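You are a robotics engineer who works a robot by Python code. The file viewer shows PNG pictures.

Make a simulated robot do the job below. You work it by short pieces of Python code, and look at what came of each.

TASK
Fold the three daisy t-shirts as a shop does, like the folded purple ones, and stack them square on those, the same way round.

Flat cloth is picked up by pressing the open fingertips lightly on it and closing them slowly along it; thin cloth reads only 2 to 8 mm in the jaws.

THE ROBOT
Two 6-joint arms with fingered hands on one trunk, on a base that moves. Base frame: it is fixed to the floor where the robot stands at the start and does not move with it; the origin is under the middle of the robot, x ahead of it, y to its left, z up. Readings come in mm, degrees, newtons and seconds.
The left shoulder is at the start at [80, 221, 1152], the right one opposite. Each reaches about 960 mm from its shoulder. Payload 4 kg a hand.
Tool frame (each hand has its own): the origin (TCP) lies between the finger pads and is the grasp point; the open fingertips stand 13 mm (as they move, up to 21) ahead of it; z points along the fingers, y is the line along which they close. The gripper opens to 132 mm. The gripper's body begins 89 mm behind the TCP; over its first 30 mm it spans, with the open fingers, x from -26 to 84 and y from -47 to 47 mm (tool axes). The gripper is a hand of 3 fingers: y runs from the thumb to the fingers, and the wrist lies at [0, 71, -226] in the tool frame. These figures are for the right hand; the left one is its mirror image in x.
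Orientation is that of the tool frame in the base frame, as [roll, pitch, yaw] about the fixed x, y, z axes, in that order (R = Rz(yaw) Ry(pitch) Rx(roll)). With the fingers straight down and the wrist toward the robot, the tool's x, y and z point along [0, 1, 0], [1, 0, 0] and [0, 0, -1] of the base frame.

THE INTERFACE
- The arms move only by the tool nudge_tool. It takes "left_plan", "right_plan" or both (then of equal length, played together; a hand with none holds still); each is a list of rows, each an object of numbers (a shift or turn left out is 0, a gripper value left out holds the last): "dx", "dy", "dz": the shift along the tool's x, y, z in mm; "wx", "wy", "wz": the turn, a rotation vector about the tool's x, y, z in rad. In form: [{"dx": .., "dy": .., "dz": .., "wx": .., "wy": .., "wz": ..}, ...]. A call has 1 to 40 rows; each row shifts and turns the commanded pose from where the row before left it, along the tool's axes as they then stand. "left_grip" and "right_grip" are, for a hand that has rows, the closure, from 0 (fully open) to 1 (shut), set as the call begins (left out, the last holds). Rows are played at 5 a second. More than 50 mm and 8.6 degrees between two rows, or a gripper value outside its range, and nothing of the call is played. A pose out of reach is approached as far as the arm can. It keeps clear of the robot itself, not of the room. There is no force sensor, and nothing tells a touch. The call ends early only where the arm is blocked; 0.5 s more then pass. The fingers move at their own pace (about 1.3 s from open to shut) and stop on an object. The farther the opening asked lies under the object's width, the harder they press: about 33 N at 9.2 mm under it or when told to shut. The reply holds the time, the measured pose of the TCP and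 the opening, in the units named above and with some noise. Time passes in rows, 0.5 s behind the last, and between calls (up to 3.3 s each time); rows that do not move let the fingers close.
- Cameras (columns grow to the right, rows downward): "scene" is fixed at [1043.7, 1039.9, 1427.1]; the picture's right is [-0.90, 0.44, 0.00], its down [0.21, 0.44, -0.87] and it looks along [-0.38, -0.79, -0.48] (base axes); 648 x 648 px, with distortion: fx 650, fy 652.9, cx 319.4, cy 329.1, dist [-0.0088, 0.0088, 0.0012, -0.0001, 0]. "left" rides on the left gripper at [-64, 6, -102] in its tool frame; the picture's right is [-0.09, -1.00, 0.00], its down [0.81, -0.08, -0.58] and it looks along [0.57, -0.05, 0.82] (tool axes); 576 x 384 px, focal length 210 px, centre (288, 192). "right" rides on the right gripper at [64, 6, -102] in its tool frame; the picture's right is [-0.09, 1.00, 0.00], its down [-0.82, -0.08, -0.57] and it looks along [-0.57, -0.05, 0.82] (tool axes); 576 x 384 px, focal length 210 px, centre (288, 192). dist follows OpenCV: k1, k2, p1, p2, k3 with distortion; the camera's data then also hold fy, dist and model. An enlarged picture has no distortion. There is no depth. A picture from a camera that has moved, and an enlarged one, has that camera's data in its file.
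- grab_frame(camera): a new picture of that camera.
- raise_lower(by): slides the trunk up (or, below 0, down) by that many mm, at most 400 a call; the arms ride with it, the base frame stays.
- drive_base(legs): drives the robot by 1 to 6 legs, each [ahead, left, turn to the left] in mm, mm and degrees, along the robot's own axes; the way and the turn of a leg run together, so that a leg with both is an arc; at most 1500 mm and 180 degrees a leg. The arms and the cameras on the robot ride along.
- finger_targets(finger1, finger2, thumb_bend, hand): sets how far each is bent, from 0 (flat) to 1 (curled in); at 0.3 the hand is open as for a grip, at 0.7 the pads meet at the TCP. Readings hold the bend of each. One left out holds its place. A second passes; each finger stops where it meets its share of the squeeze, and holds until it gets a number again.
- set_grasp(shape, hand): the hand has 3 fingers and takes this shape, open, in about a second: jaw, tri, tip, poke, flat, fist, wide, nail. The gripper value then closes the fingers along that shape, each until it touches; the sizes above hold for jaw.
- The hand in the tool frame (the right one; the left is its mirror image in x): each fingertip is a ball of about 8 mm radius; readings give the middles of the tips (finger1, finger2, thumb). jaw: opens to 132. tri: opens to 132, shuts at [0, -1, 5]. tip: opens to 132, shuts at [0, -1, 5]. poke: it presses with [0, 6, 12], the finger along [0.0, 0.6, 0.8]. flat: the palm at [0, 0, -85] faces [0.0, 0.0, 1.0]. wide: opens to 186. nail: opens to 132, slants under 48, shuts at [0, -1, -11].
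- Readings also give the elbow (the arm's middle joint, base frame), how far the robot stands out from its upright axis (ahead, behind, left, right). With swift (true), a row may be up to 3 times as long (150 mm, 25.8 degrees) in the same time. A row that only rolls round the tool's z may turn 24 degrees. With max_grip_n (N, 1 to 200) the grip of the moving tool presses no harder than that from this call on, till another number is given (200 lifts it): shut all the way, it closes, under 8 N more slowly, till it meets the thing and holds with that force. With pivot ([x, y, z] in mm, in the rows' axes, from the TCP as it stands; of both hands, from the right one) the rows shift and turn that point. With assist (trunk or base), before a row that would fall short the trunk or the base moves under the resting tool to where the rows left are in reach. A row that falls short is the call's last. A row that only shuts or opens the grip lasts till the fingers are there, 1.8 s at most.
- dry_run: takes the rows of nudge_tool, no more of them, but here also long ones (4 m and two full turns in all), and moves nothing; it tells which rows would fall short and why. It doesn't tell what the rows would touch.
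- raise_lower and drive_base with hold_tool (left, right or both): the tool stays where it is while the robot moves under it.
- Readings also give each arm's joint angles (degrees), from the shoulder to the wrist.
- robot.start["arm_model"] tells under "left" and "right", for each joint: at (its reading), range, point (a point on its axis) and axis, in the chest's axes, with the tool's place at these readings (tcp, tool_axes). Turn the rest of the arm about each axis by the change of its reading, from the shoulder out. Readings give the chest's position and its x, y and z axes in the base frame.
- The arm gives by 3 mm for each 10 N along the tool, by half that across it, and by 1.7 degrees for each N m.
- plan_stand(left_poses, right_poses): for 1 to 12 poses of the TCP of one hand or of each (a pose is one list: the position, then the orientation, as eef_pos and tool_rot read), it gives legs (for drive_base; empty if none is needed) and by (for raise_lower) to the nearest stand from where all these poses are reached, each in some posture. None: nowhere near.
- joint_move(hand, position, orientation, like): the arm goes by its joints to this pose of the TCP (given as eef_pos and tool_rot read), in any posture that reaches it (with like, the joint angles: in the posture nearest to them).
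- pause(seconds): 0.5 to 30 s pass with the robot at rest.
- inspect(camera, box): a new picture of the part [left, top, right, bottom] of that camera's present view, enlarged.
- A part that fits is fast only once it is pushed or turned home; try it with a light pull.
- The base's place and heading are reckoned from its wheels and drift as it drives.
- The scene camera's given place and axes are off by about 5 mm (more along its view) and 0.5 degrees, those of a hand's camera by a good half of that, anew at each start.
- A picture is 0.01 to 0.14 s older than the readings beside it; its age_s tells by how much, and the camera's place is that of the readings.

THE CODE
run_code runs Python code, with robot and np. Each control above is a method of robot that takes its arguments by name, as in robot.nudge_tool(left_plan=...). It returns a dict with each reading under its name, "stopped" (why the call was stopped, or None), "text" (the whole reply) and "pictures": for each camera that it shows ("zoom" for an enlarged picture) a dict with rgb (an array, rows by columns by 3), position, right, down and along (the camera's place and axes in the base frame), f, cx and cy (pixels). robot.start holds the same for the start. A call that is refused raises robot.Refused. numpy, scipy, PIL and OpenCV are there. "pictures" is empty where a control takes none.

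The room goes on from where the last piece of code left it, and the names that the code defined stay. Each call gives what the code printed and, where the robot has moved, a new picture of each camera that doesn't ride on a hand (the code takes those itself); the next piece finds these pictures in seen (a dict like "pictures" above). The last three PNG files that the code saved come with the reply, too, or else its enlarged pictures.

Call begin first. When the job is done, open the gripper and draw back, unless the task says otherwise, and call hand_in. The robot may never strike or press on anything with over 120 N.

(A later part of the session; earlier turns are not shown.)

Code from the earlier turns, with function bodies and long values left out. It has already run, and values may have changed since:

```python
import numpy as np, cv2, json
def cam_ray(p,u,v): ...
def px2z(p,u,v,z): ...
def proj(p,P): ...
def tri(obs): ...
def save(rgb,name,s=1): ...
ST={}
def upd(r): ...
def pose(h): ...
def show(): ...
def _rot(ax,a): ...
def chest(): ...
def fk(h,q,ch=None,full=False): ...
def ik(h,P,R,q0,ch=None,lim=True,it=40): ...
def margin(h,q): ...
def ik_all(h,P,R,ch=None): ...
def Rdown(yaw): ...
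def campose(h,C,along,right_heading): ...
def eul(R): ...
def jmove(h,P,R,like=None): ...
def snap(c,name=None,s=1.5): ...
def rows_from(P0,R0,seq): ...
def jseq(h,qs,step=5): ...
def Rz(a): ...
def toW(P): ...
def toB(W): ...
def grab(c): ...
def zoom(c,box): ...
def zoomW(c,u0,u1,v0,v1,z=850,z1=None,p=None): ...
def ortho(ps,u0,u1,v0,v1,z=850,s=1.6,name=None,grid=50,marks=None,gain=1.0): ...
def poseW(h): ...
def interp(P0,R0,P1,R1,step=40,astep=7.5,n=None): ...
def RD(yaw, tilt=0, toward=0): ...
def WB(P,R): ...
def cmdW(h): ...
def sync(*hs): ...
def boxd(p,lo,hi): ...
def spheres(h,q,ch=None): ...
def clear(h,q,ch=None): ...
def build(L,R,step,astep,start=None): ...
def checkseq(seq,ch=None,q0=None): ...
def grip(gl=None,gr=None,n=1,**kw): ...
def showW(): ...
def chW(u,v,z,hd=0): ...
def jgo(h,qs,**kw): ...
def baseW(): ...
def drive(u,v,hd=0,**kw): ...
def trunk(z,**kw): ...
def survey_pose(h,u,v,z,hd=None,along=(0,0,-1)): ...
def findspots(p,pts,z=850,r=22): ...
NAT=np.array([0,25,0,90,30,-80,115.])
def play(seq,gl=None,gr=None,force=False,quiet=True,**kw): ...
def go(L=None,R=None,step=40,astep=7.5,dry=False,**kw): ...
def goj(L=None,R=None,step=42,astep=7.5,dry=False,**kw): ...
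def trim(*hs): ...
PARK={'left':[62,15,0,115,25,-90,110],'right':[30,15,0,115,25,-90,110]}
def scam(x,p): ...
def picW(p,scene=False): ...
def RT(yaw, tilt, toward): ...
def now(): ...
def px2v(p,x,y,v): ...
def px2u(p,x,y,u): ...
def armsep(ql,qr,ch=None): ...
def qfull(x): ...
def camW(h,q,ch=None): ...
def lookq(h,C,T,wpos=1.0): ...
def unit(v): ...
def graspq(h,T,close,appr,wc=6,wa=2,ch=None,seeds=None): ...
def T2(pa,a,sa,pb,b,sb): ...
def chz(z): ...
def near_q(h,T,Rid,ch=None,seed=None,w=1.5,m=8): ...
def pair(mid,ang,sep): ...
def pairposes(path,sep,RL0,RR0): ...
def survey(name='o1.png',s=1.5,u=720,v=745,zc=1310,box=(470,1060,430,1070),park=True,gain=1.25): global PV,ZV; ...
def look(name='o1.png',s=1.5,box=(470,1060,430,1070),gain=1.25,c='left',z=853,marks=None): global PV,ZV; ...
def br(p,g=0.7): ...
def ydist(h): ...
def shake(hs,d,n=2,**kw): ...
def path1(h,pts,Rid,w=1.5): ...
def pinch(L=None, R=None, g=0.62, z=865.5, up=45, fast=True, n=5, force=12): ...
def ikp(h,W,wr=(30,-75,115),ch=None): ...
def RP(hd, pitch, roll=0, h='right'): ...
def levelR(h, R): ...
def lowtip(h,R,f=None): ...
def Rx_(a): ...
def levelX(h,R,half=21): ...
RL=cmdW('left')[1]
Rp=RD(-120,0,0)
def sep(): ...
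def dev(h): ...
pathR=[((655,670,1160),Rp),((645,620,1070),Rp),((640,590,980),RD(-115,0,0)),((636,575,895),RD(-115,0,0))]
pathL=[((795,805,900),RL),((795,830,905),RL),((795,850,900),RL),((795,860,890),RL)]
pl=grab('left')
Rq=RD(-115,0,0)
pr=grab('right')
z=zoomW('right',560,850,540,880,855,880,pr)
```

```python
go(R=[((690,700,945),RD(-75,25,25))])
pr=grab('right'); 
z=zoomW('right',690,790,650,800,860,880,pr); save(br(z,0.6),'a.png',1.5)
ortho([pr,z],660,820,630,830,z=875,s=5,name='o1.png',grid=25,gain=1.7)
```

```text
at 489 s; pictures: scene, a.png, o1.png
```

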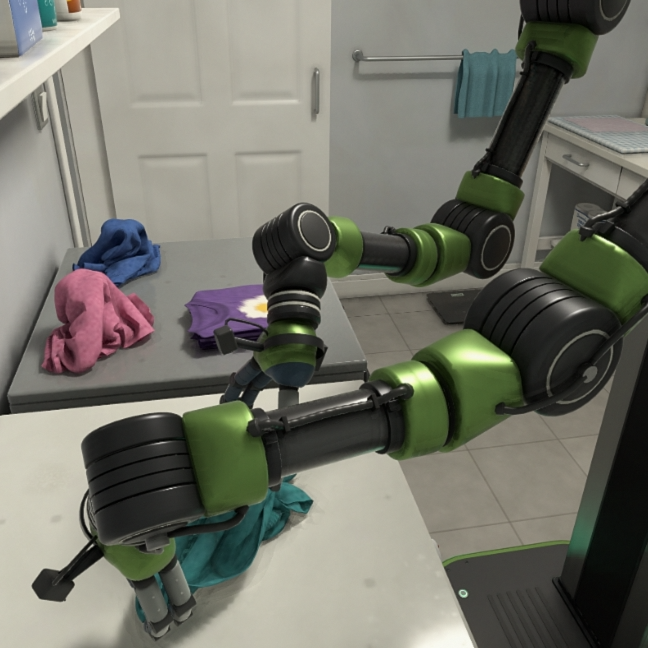

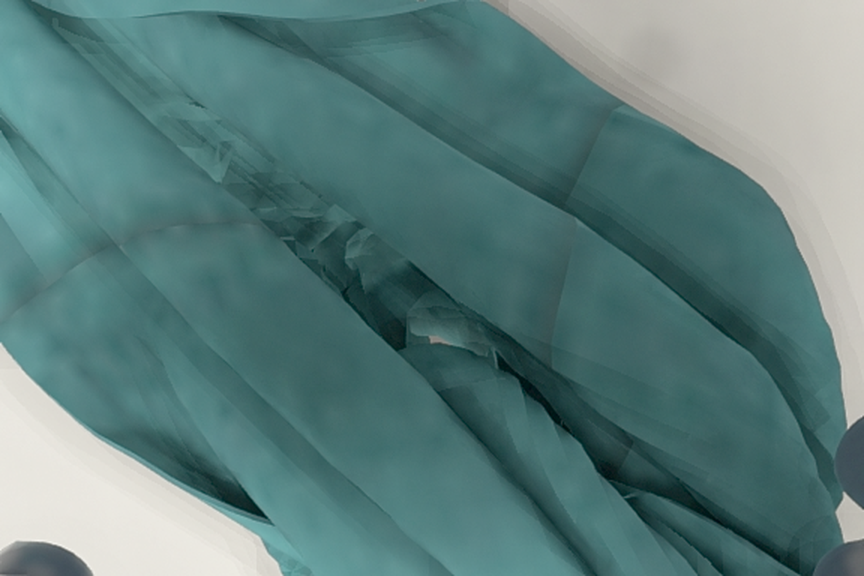

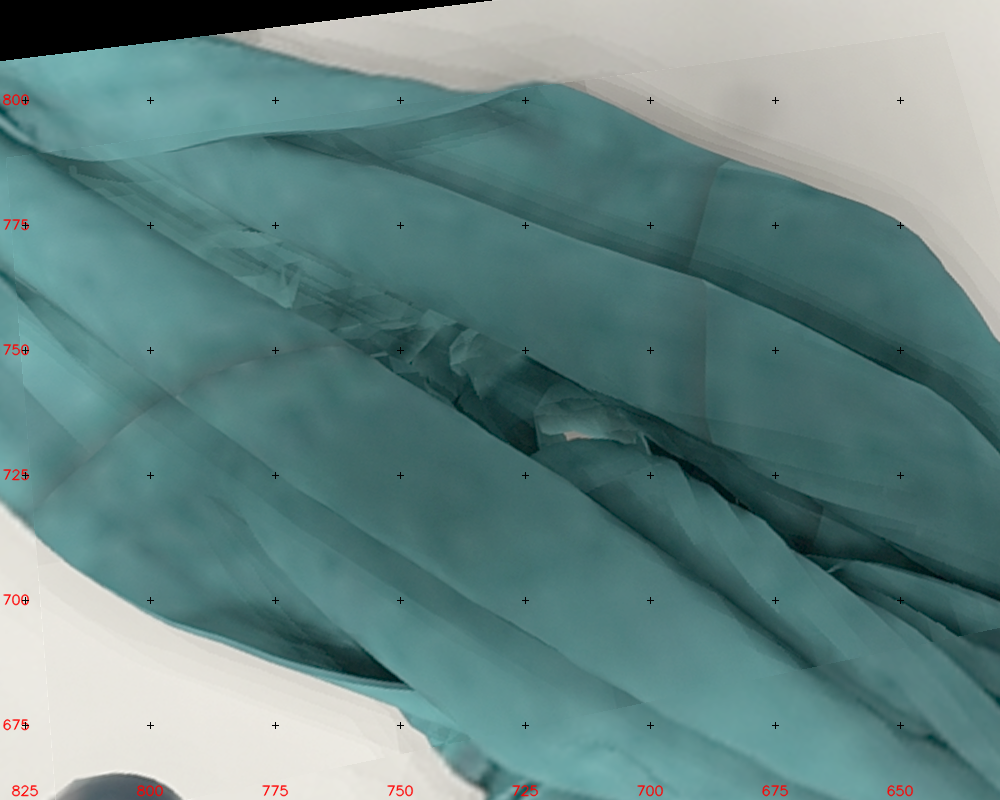

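```python
Rp=RD(-122,0,0)
go(R=[((730,710,925),Rp)],gr=0.8)
go(R=[((730,710,868),Rp)],step=18)
pr=grab('right'); save(br(pr,0.7),'a.png',2)
grip(gr=1.0,n=4,max_grip_n=20)
go(R=[((728,706,905),Rp),((700,665,1010),Rp)],step=25)
print(sep(),dev('right'),dev('left'),ydist('right'),ydist('left'),now())
pr=grab('right'); save(br(pr,0.7),'b.png',2)
```

```text
dev right [ 0.2 -0.9  6.4]
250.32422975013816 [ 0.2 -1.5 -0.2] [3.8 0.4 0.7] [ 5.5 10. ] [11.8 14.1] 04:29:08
at 498 s; pictures: scene, a.png, b.png
```

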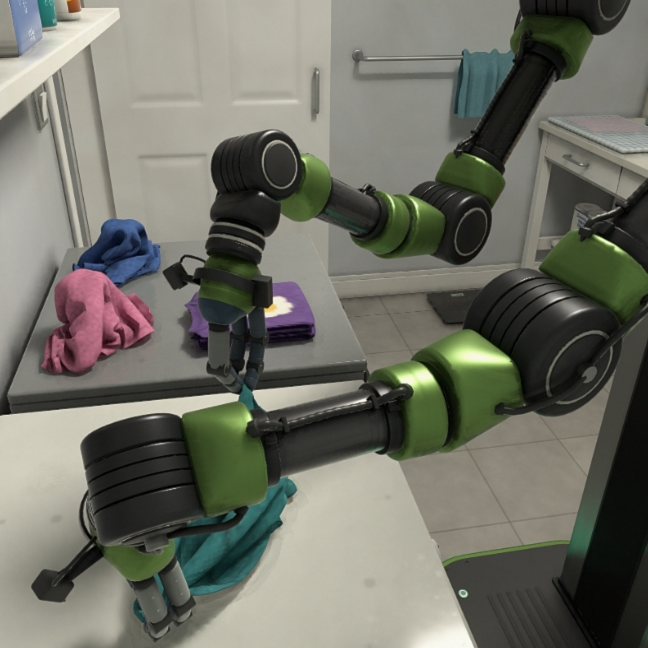

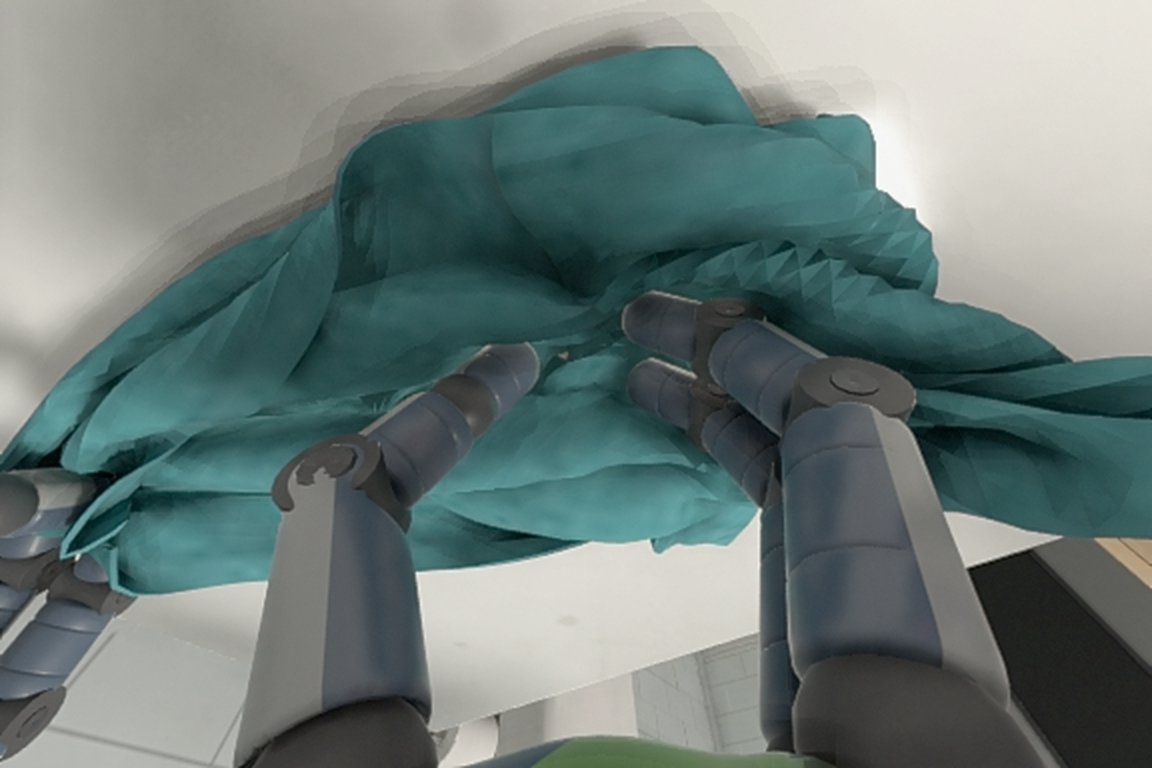

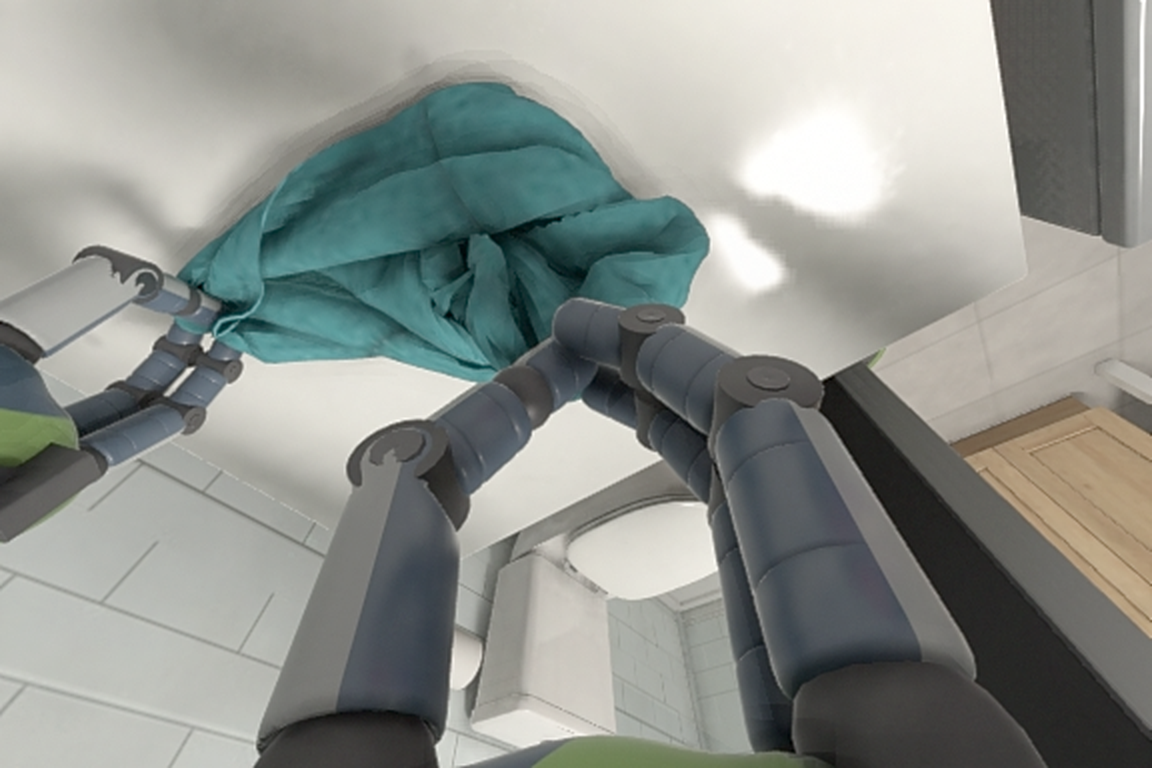

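```python
go(R=[((695,655,1060),Rp)],step=20)
print(sep(),dev('right'),dev('left'),ydist('right'),ydist('left'),now())
pr=grab('right'); z=zoom('right',[100,20,380,230]); save(br(z,0.65),'b.png',1.5)
z=zoomW('scene',600,800,600,800,900,1080); save(br(z,0.7),'c.png',1.3)
```

```text
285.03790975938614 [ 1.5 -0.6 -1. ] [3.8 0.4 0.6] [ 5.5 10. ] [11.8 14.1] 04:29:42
at 499 s; pictures: scene, b.png, c.png
```

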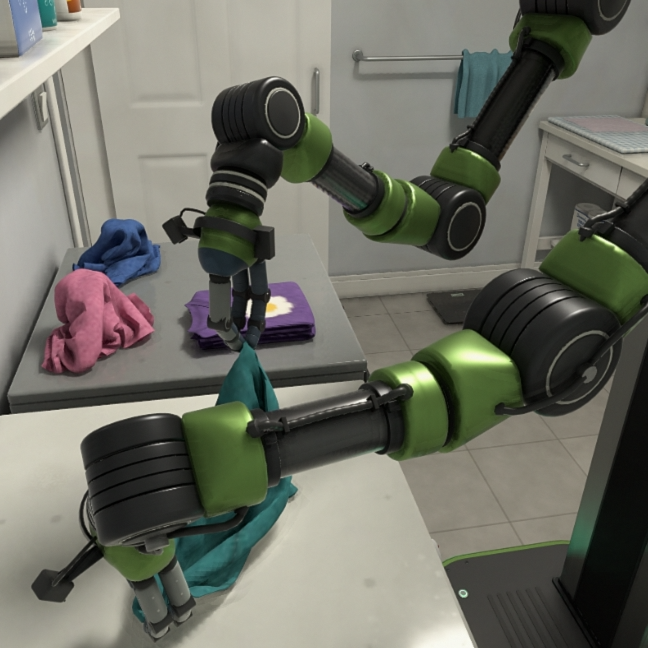

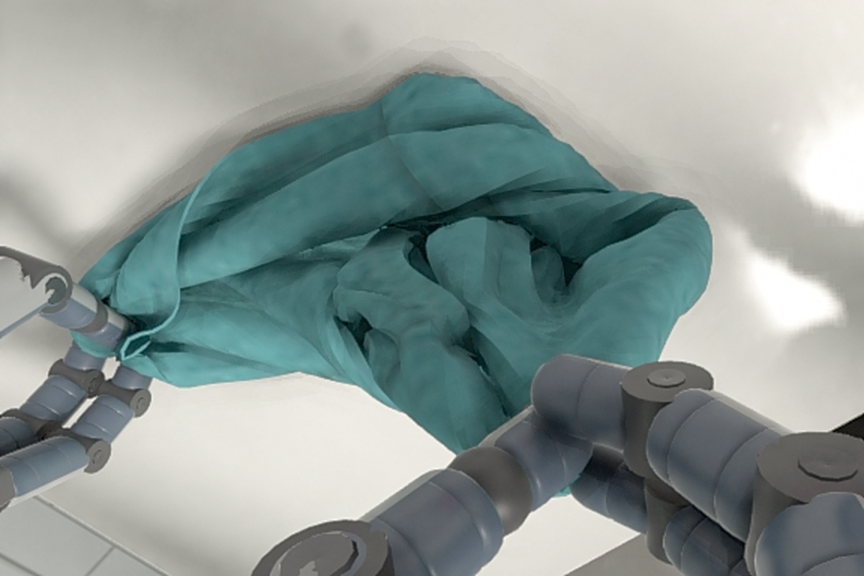

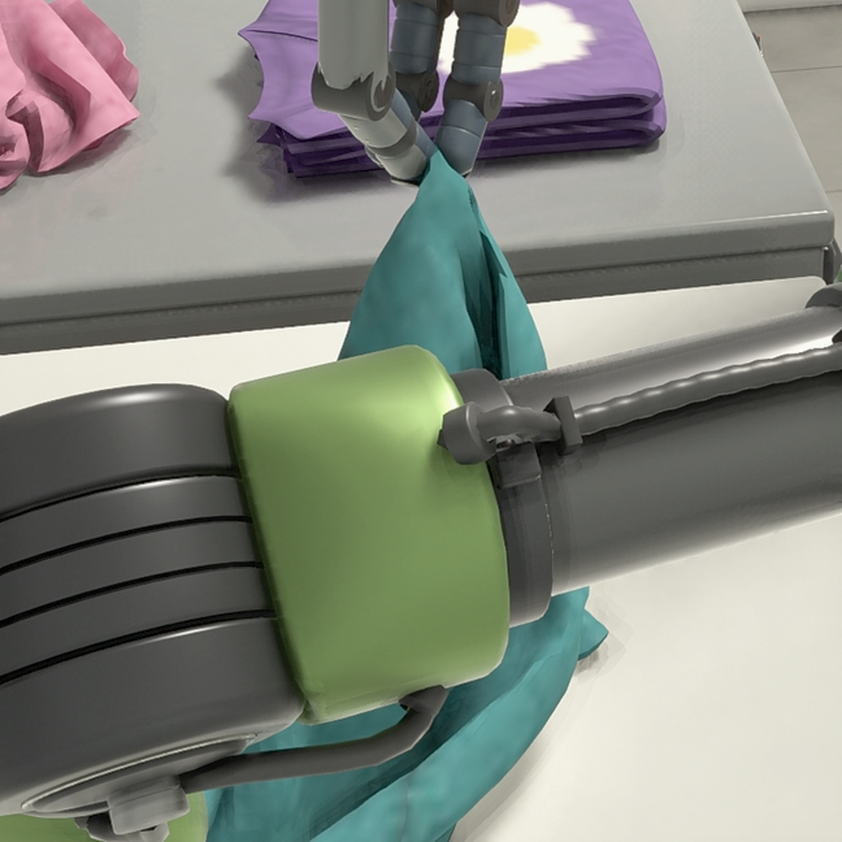

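```python
for zt in (1120,1160,1195):
    go(R=[((690,640,zt),Rp)],step=22)
    d=dev('right')
    print(zt,sep(),d,dev('left'),ydist('right'),ydist('left'),now())
    if np.linalg.norm(d-np.array([0.5,-1.2,-0.5]))>3.0: break
pr=grab('right'); z=zoom('right',[100,20,380,230]); save(br(z,0.65),'b.png',1.5)
z=zoomW('scene',600,800,600,800,900,1200); save(br(z,0.7),'c.png',1.3)
```

```text
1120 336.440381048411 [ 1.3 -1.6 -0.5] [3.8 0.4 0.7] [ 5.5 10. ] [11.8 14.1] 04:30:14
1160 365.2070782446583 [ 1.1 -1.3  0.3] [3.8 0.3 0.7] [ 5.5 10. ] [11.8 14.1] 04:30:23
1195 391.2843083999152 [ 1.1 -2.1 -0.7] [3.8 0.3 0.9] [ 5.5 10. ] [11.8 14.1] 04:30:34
at 505 s; pictures: scene, b.png, c.png
```

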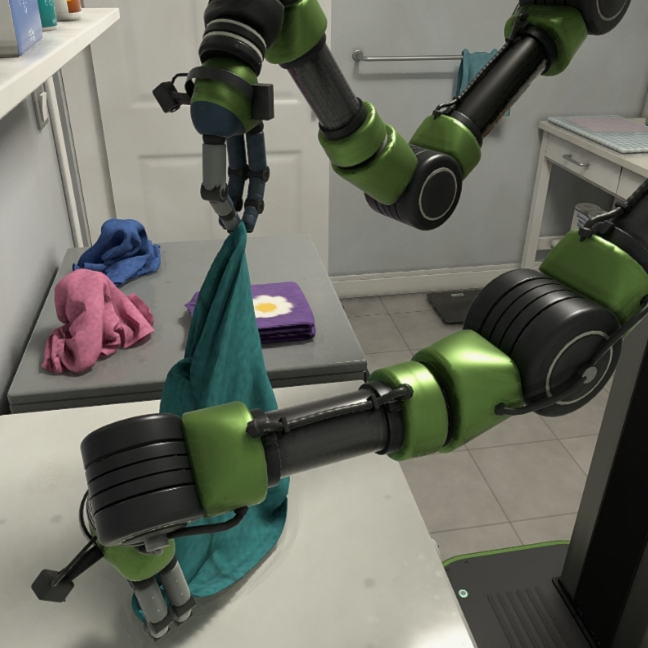

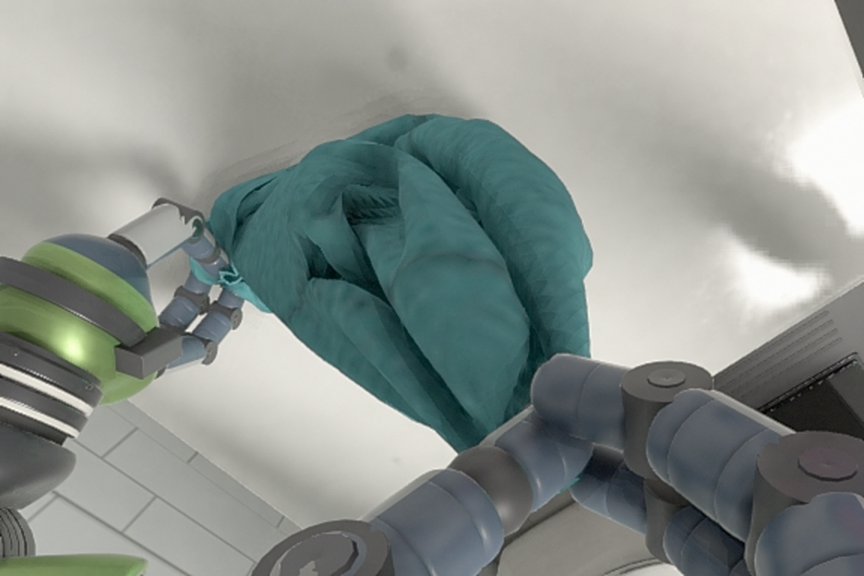

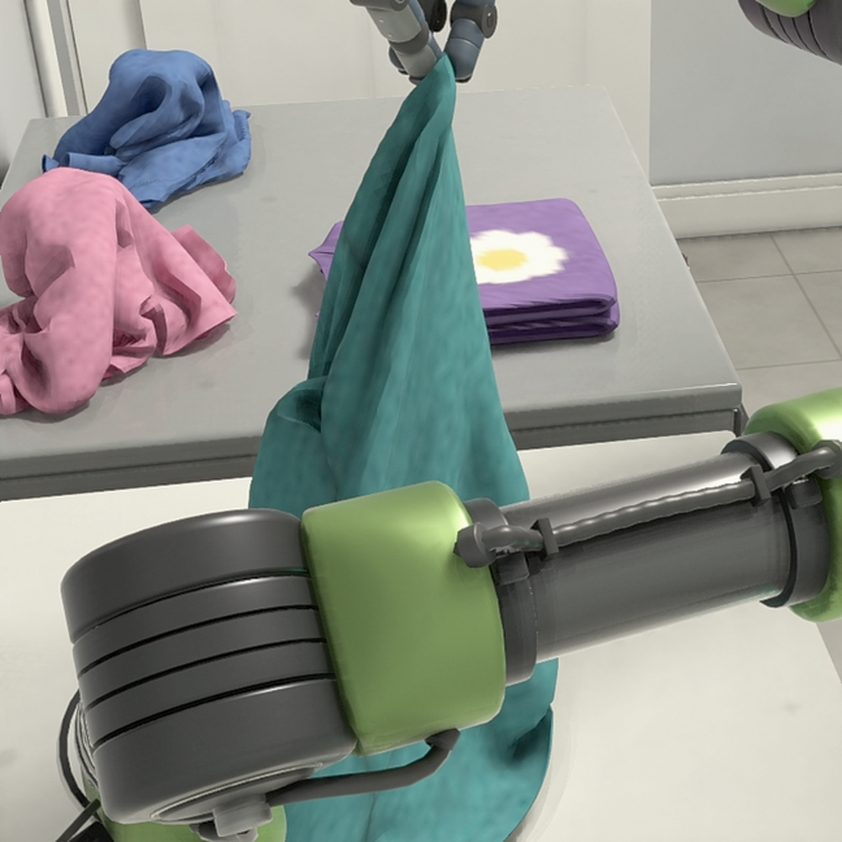

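```python
grip(gl=0.6,n=2)
go(L=[((810,880,900),RL),((810,900,980),RL)],step=25)
pl=grab('left'); save(br(pl,0.7),'a.png',1.5)
print(ydist('left'),now()); print(PARK, NAT)
```

```text
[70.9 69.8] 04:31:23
{'left': [62, 15, 0, 115, 25, -90, 110], 'right': [30, 15, 0, 115, 25, -90, 110]} [  0.  25.   0.  90.  30. -80. 115.]
at 509 s; pictures: scene, a.png
```

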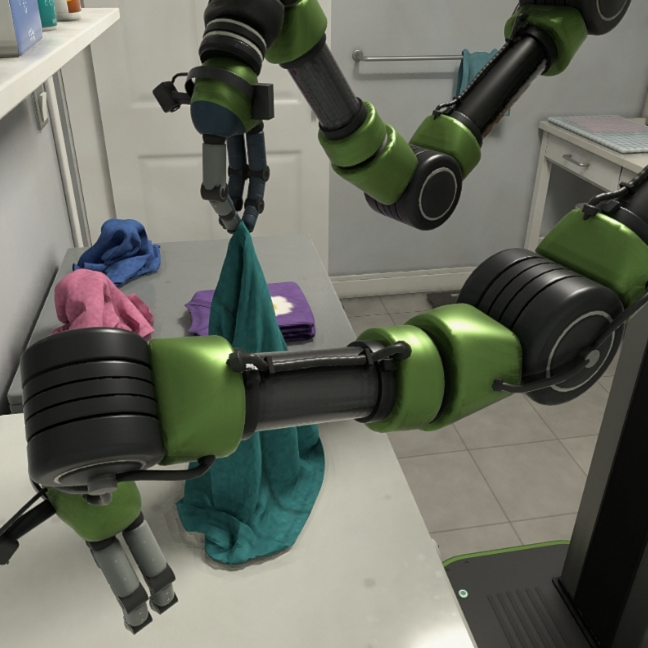

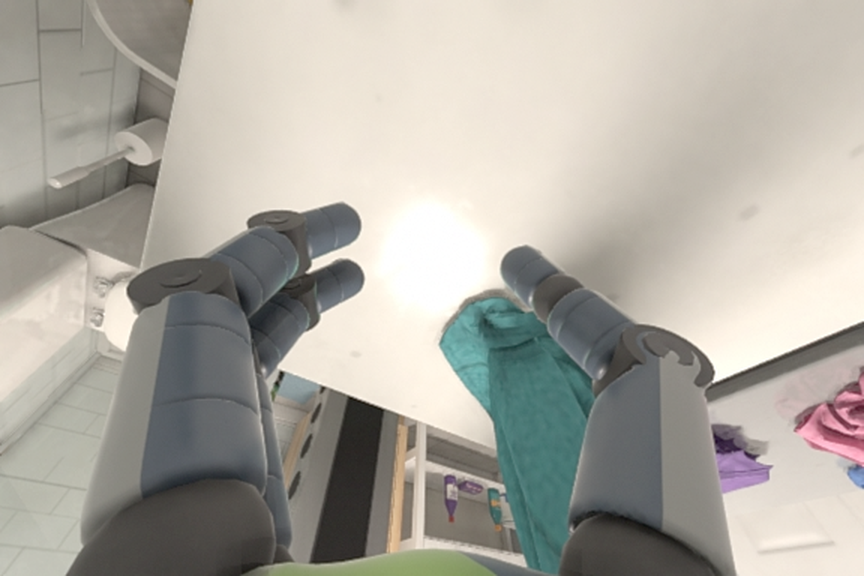

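```python
goj(L=PARK['left'])
trunk(1540)
showW(); print(ydist('right'),now())
z=zoomW('scene',570,810,540,760,860,1360); save(br(z,0.7),'c.png',1.5)
pr=grab('right'); z=zoom('right',[130,40,380,230]); save(br(z,0.65),'b.png',1.3)
```

```text
left [ 445.  1254.9 1180.2] cmd [ 445.  1254.9 1180.2] yaw 174 z [  1.  50. -87.] gap 52.9 q [ 62.  15. 116.  25. -90. 110.]
right [ 692.2  637.8 1334.8] cmd [ 692.2  637.8 1334.8] yaw -122 z [  -0.    0. -100.] gap 0.0 q [ -26.   46.   97.   21. -107.  161.]
t 514.7 base [ 94.  557.2] 0.1 chest z 1540.7
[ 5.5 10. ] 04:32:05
at 517 s; pictures: scene, c.png, b.png
```

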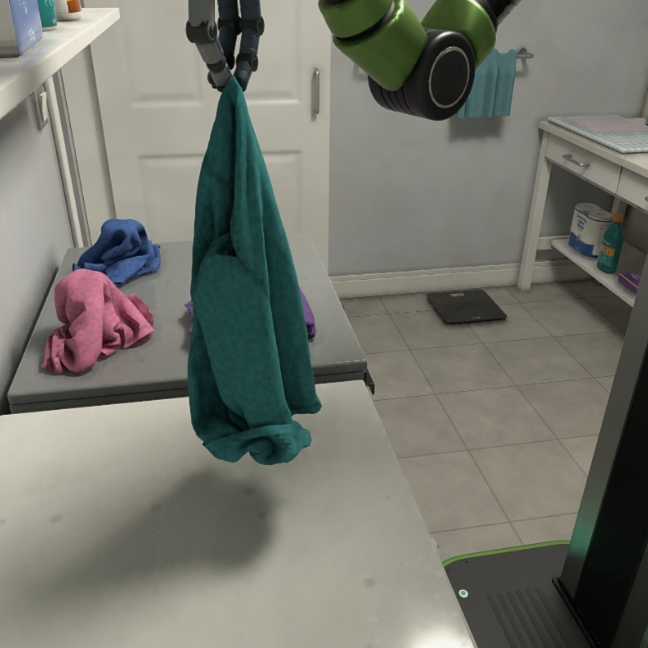

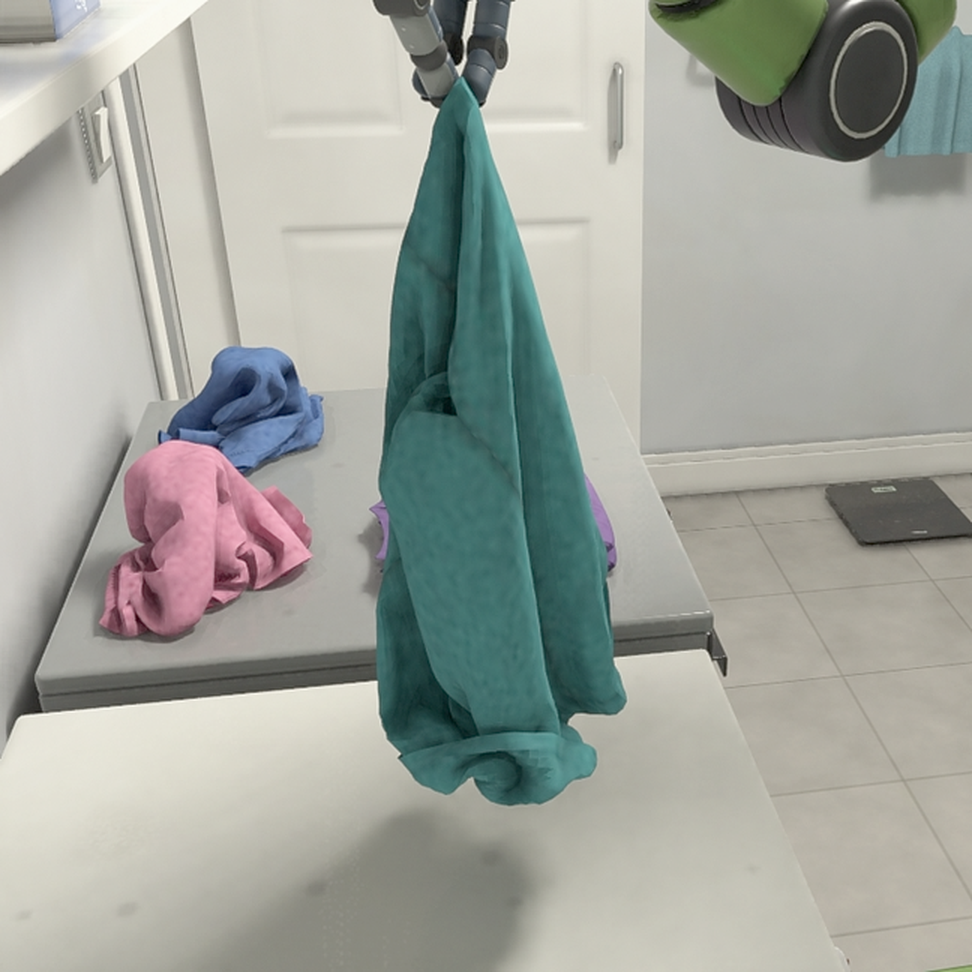

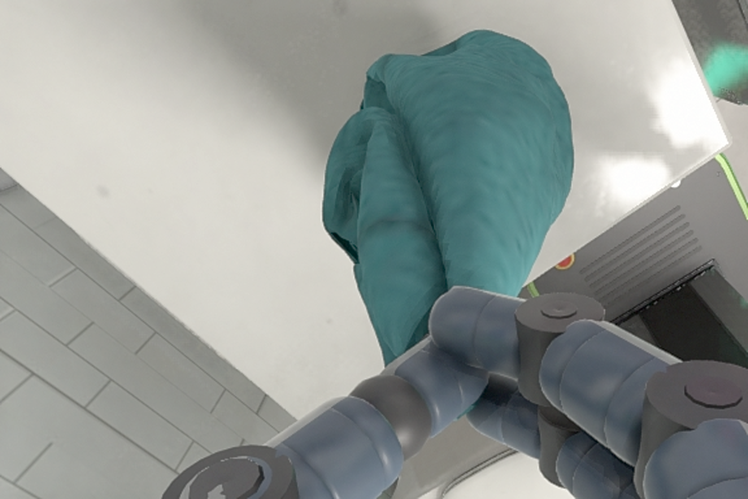

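```python
P0=cmdW('right')[0]
ims=[]
for yw in (-50,20):
    go(R=[(P0,RD(yw,0,0))],astep=8.4)
    z=zoomW('scene',600,780,570,720,880,1350); ims.append(br(z,0.7))
    print(yw,ST['right_joint angles'],ydist('right'),now())
save(np.hstack(ims),'c.png',1.2)
```

```text
check False {'right': {'n': 9, 'err': 101.3, 'margin': (0, 4), 'clear': (17, 'wrist/shelf'), 'q': [-23, 57, 0, 75, 54, -115, 110]}}
Traceback (most recent call last):
  File "code123", line 4, in <module>
    go(R=[(P0,RD(yw,0,0))],astep=8.4)
    ~~^^^^^^^^^^^^^^^^^^^^^^^^^^^^^^^
  File "code19", line 27, in go
    return play(seq,**kw)
  File "code19", line 6, in play
    if not ok and not force: raise RuntimeError('not played')
                             ^^^^^^^^^^^^^^^^^^^^^^^^^^^^^^^^
RuntimeError: not played
at 517 s; pictures: none, as the robot has not moved
```

```python
ims=[]
for j7 in (70,-20):
    q=ikp('right',np.array([670,640,1335.]),wr=(21,-95,j7))
    print(q)
    goj(R=q if not isinstance(q,tuple) else q[0],astep=8.4)
    z=zoomW('scene',580,780,570,720,880,1350); ims.append(br(z,0.7))
    showW(); print(ydist('right'),now())
save(np.hstack(ims),'c.png',1.2)
```

```text
[-31.2  18.2   0.  127.5  21.  -95.   70. ]
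left [ 444.6 1255.2 1180.4] cmd [ 445.  1254.9 1180.2] yaw 175 z [  1.  50. -87.] gap 52.9 q [ 62.  15. 116.  25. -90. 110.]
right [ 668.9  640.4 1335.8] cmd [ 670.  640. 1335.] yaw -65 z [ 89.  20. -40.] gap 0.0 q [-32.  18. 128.  20. -95.  70.]
t 519.6 base [ 94.  557.2] 0.1 chest z 1540.8
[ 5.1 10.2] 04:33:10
[-20.3  13.1   0.  125.5  21.  -95.  -20. ]
left [ 444.7 1255.2 1180.4] cmd [ 445.  1254.9 1180.2] yaw 174 z [  1.  50. -87.] gap 52.9 q [ 62.  15. 116.  25. -90. 110.]
right [ 669.3  640.3 1335.8] cmd [ 670.  640. 1335.] yaw 67 z [64. 76. -5.] gap 0.0 q [-20.  13. 126.  21. -95. -20.]
t 524.2 base [ 94.  557.2] 0.1 chest z 1540.8
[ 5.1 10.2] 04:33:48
at 526 s; pictures: scene, c.png
```

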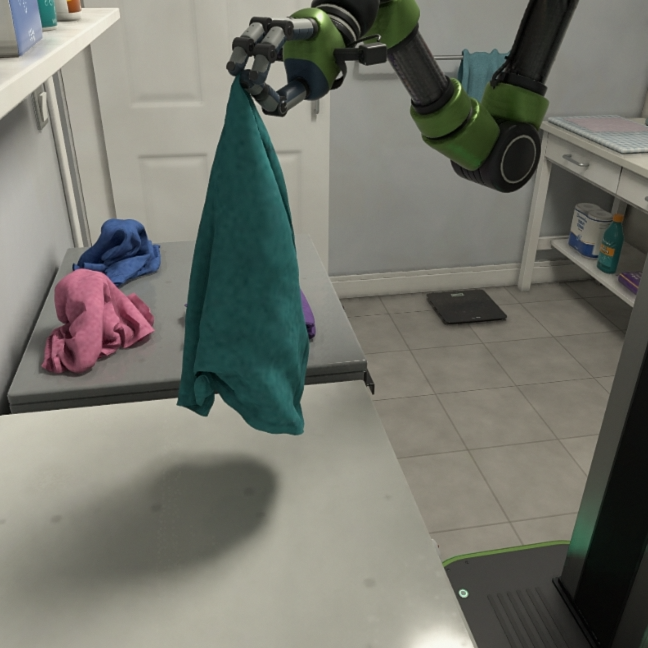

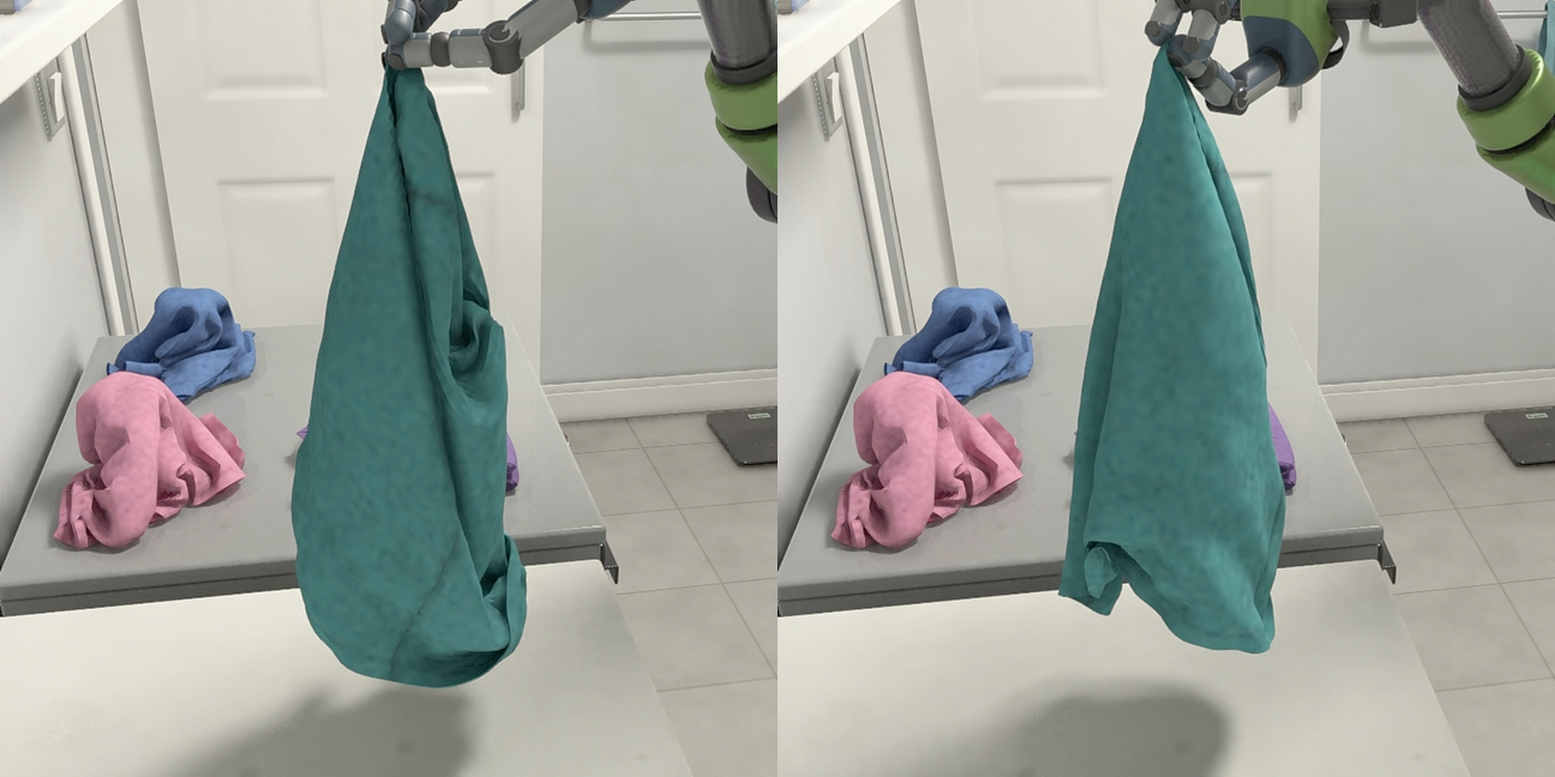

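```python
q=ikp('right',np.array([670,640,1335.]),wr=(21,-95,110))
goj(R=q,astep=8.4)
showW(); print(ydist('right'),now())
z=zoomW('scene',580,780,570,720,880,1350); save(br(z,0.7),'c.png',1.5)
```

```text
left [ 444.7 1255.2 1180.5] cmd [ 445.  1254.9 1180.2] yaw 175 z [  1.  50. -87.] gap 52.9 q [ 62.  15. 116.  25. -90. 110.]
right [ 667.9  639.4 1335.8] cmd [ 670.  640. 1335.] yaw -83 z [ 70.   8. -71.] gap 0.0 q [-32.  26. 124.  21. -95. 110.]
t 530.8 base [ 94.  557.2] 0.1 chest z 1540.8
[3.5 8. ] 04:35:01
at 532 s; pictures: scene, c.png
```

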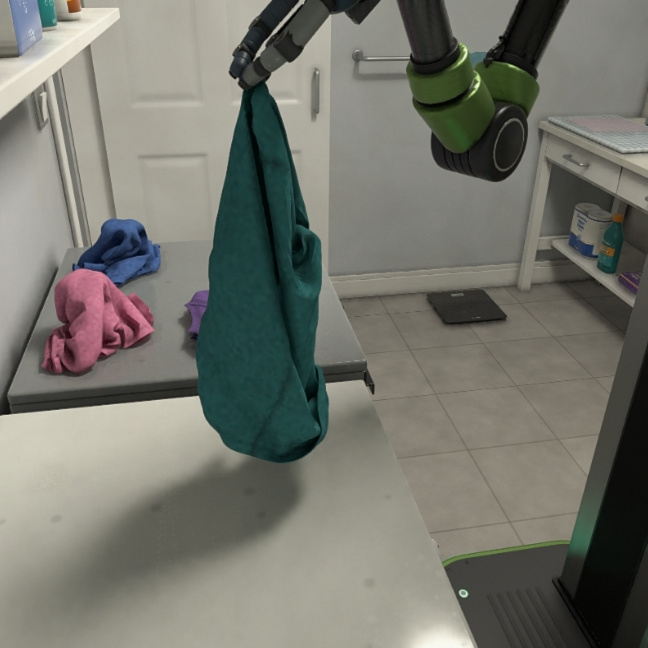

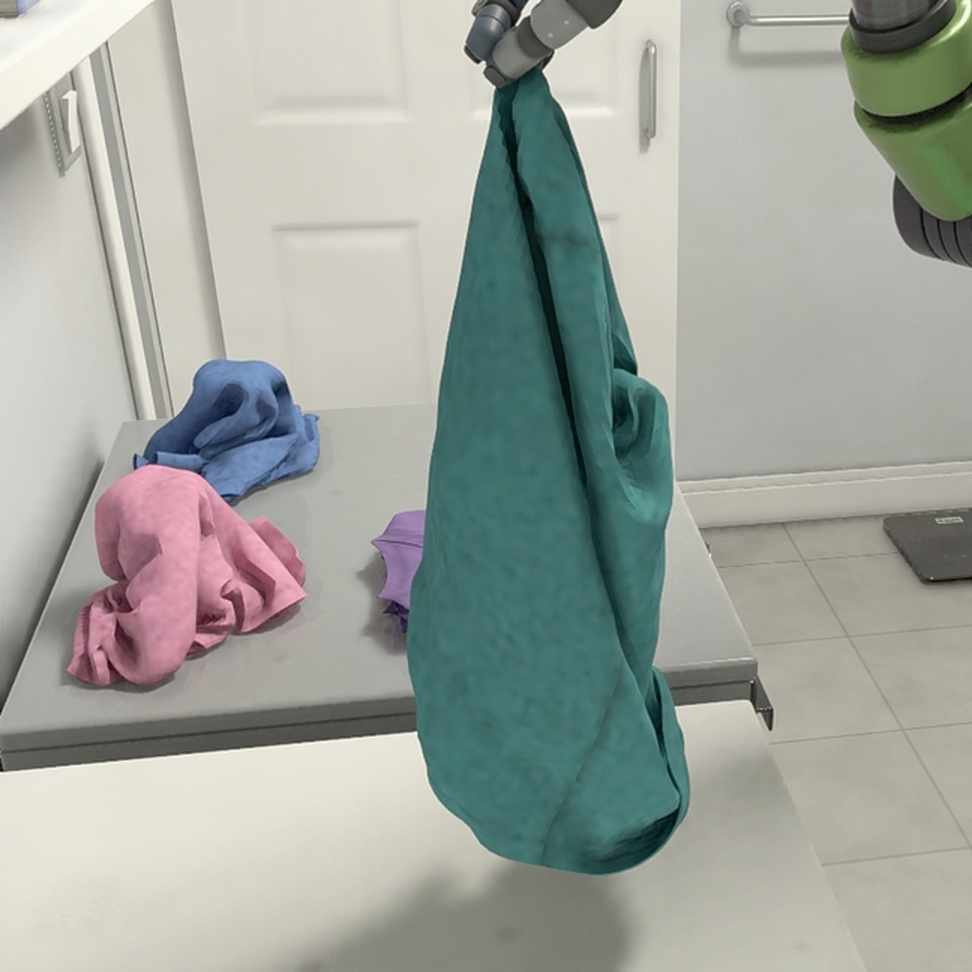

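```python
for C in [(470,740,1130),(450,660,1130),(500,800,1130)]:
    r=lookq('left',np.array(C,float),np.array([670,640,1110.]))
    print(C,r)
```

```text
(470, 740, 1130) [ -8.5  10.    0.   95.   51.5 -89.6 126.3]
(450, 660, 1130) [-10.9  10.7   0.   95.7  42.1 -93.1 125.2]
(500, 800, 1130) [ 15.4 -16.    0.  117.1  71.2 -36.7 160. ]
at 532 s; pictures: none, as the robot has not moved
```

```python
pts=[(680,760,1335),(680,880,1320),(680,850,1240),(680,720,1090),(680,600,960),(680,530,900)]
pp=path1('right',pts,RD(-118,10,40))
go(R=pp,step=45,astep=8)
print(ydist('right'),now())
z=zoomW('scene',560,820,480,980,850,900); save(br(z,0.7),'c.png',1.5)
```

```text
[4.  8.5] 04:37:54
at 540 s; pictures: scene, c.png
```

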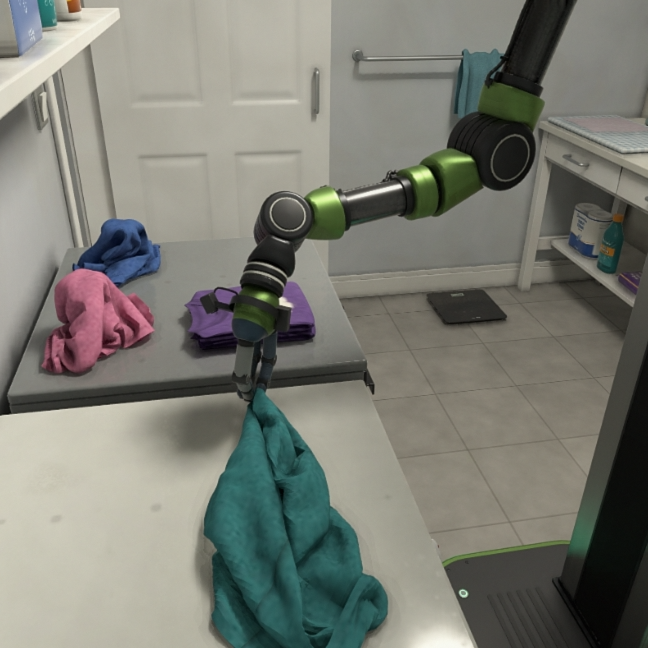

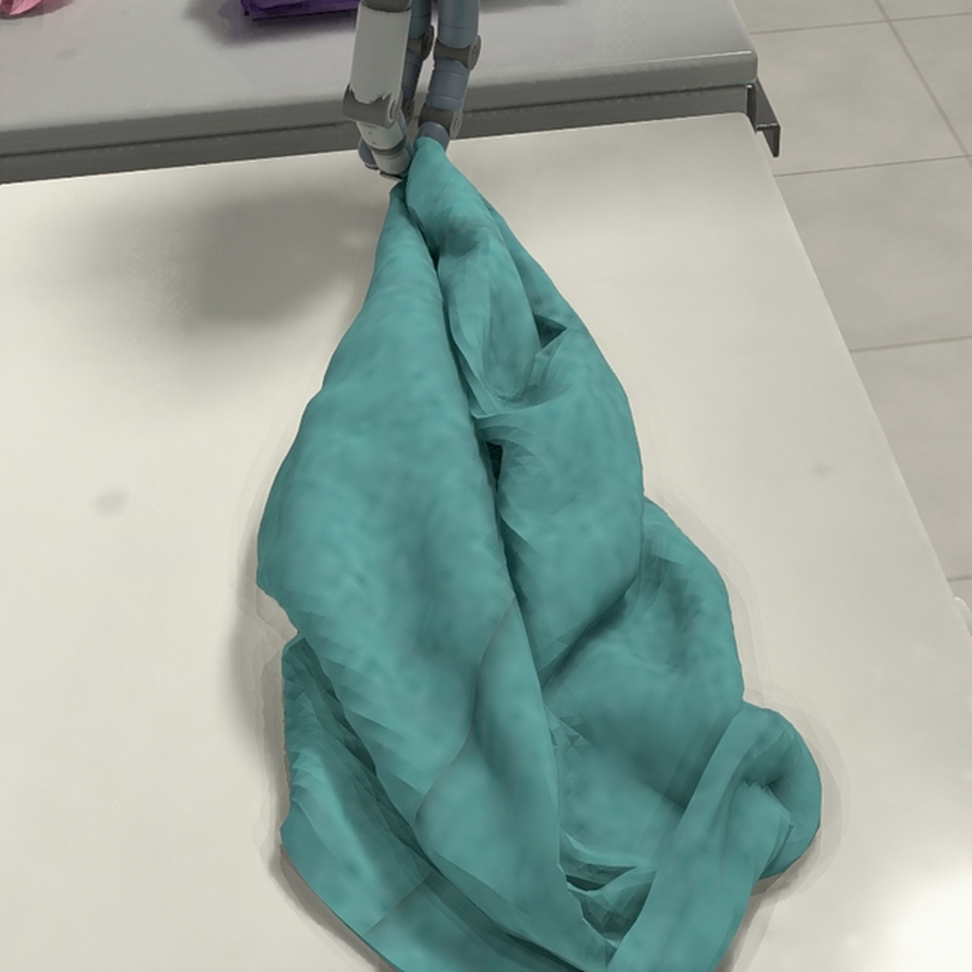

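```python
Rn=cmdW('right')[1]
grip(gr=0.55,n=2)
go(R=[((675,505,960),Rn)],step=30)
trunk(1470)
survey(u=700,v=745,box=(470,950,450,1050),s=1.9)
print(now())
```

```text
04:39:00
at 549 s; pictures: scene, o1.png
```

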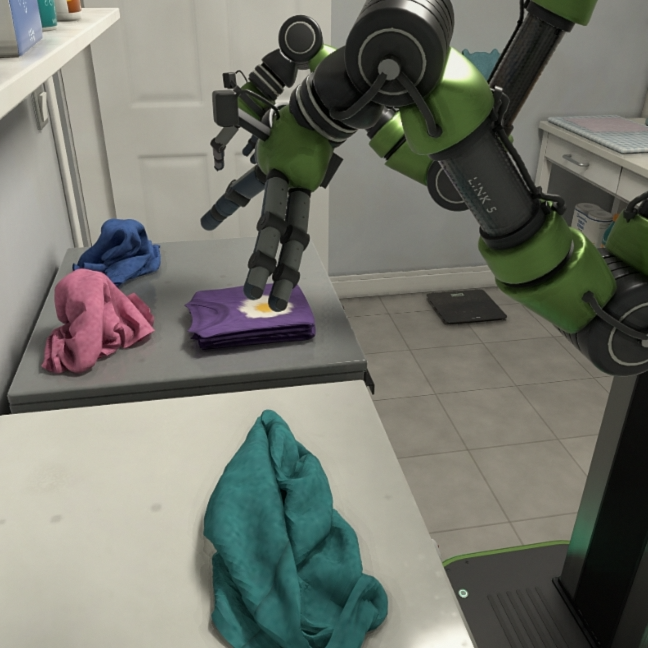

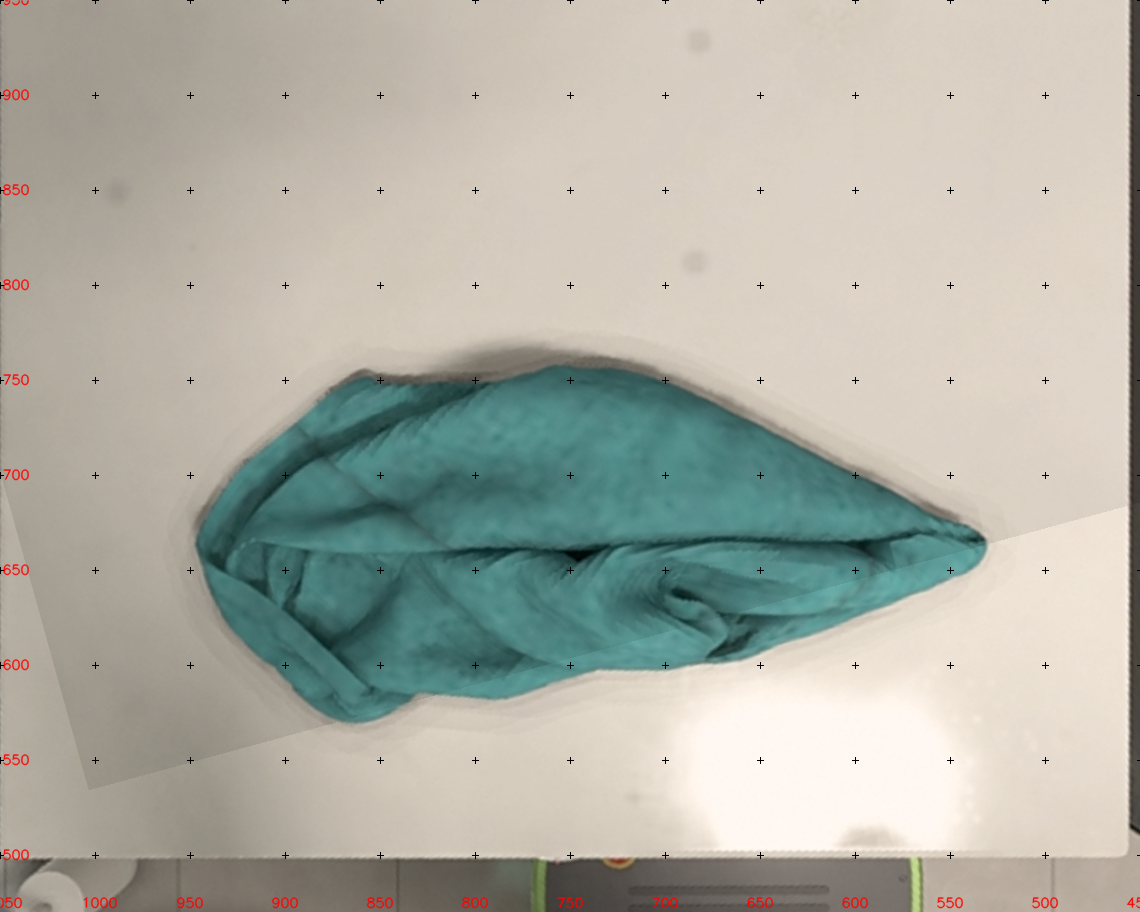

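```python
upd(robot.set_grasp(shape='jaw',hand='left'))
trunk(1400)
RLa=RD(150,8,180); RRa,dep=levelX('right',RD(-100,22,10),22)
goj(L=((690,760,960),RLa),R=((600,715,960),RRa),gl=0.6,gr=0.72,step=48,astep=8.3,dry=True)
print(armsep(ik('left',*WB((680,765,875),RLa),NAT)[0],ik('right',*WB((606,690,868),RRa),NAT)[0]))
```

```text
True {'left': {'n': 15, 'err': 0.0, 'margin': (15, 0), 'clear': (126, 'cam/shelf'), 'q': [2, 21, 0, 98, 20, -91, 155]}, 'right': {'n': 15, 'err': 0.0, 'margin': (26, 0), 'clear': (138, 'thumb/tops'), 'q': [-46, 20, 0, 96, 2, -79, 142]}}
(2, 'fore/wrist')
at 551 s; pictures: scene
```

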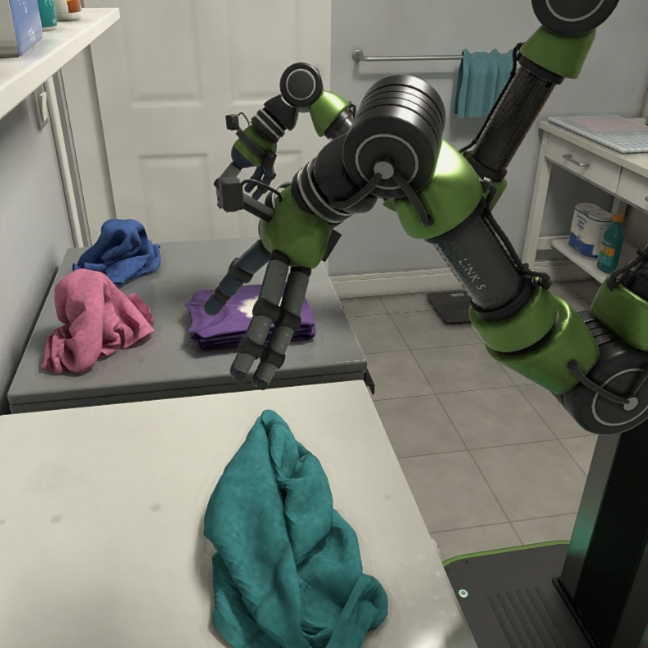

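```python
RLa=RD(155,0,180)
pinch(L=(676,765,RLa,878),g=0.68,up=55,n=4,force=15)
go(L=[((690,765,935),RLa),((760,765,950),RLa),((835,765,900),RD(145,8,0))],step=30)
print(ydist('left'),now())
z=zoomW('scene',560,870,500,950,850,900); save(br(z,0.7),'c.png',1.3)
pl=grab('left'); save(br(pl,0.7),'a.png',1.5)
```

```text
left [678.5 765.5 877.1] [25.8 25.6] 5.8
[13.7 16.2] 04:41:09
at 561 s; pictures: scene, c.png, a.png
```

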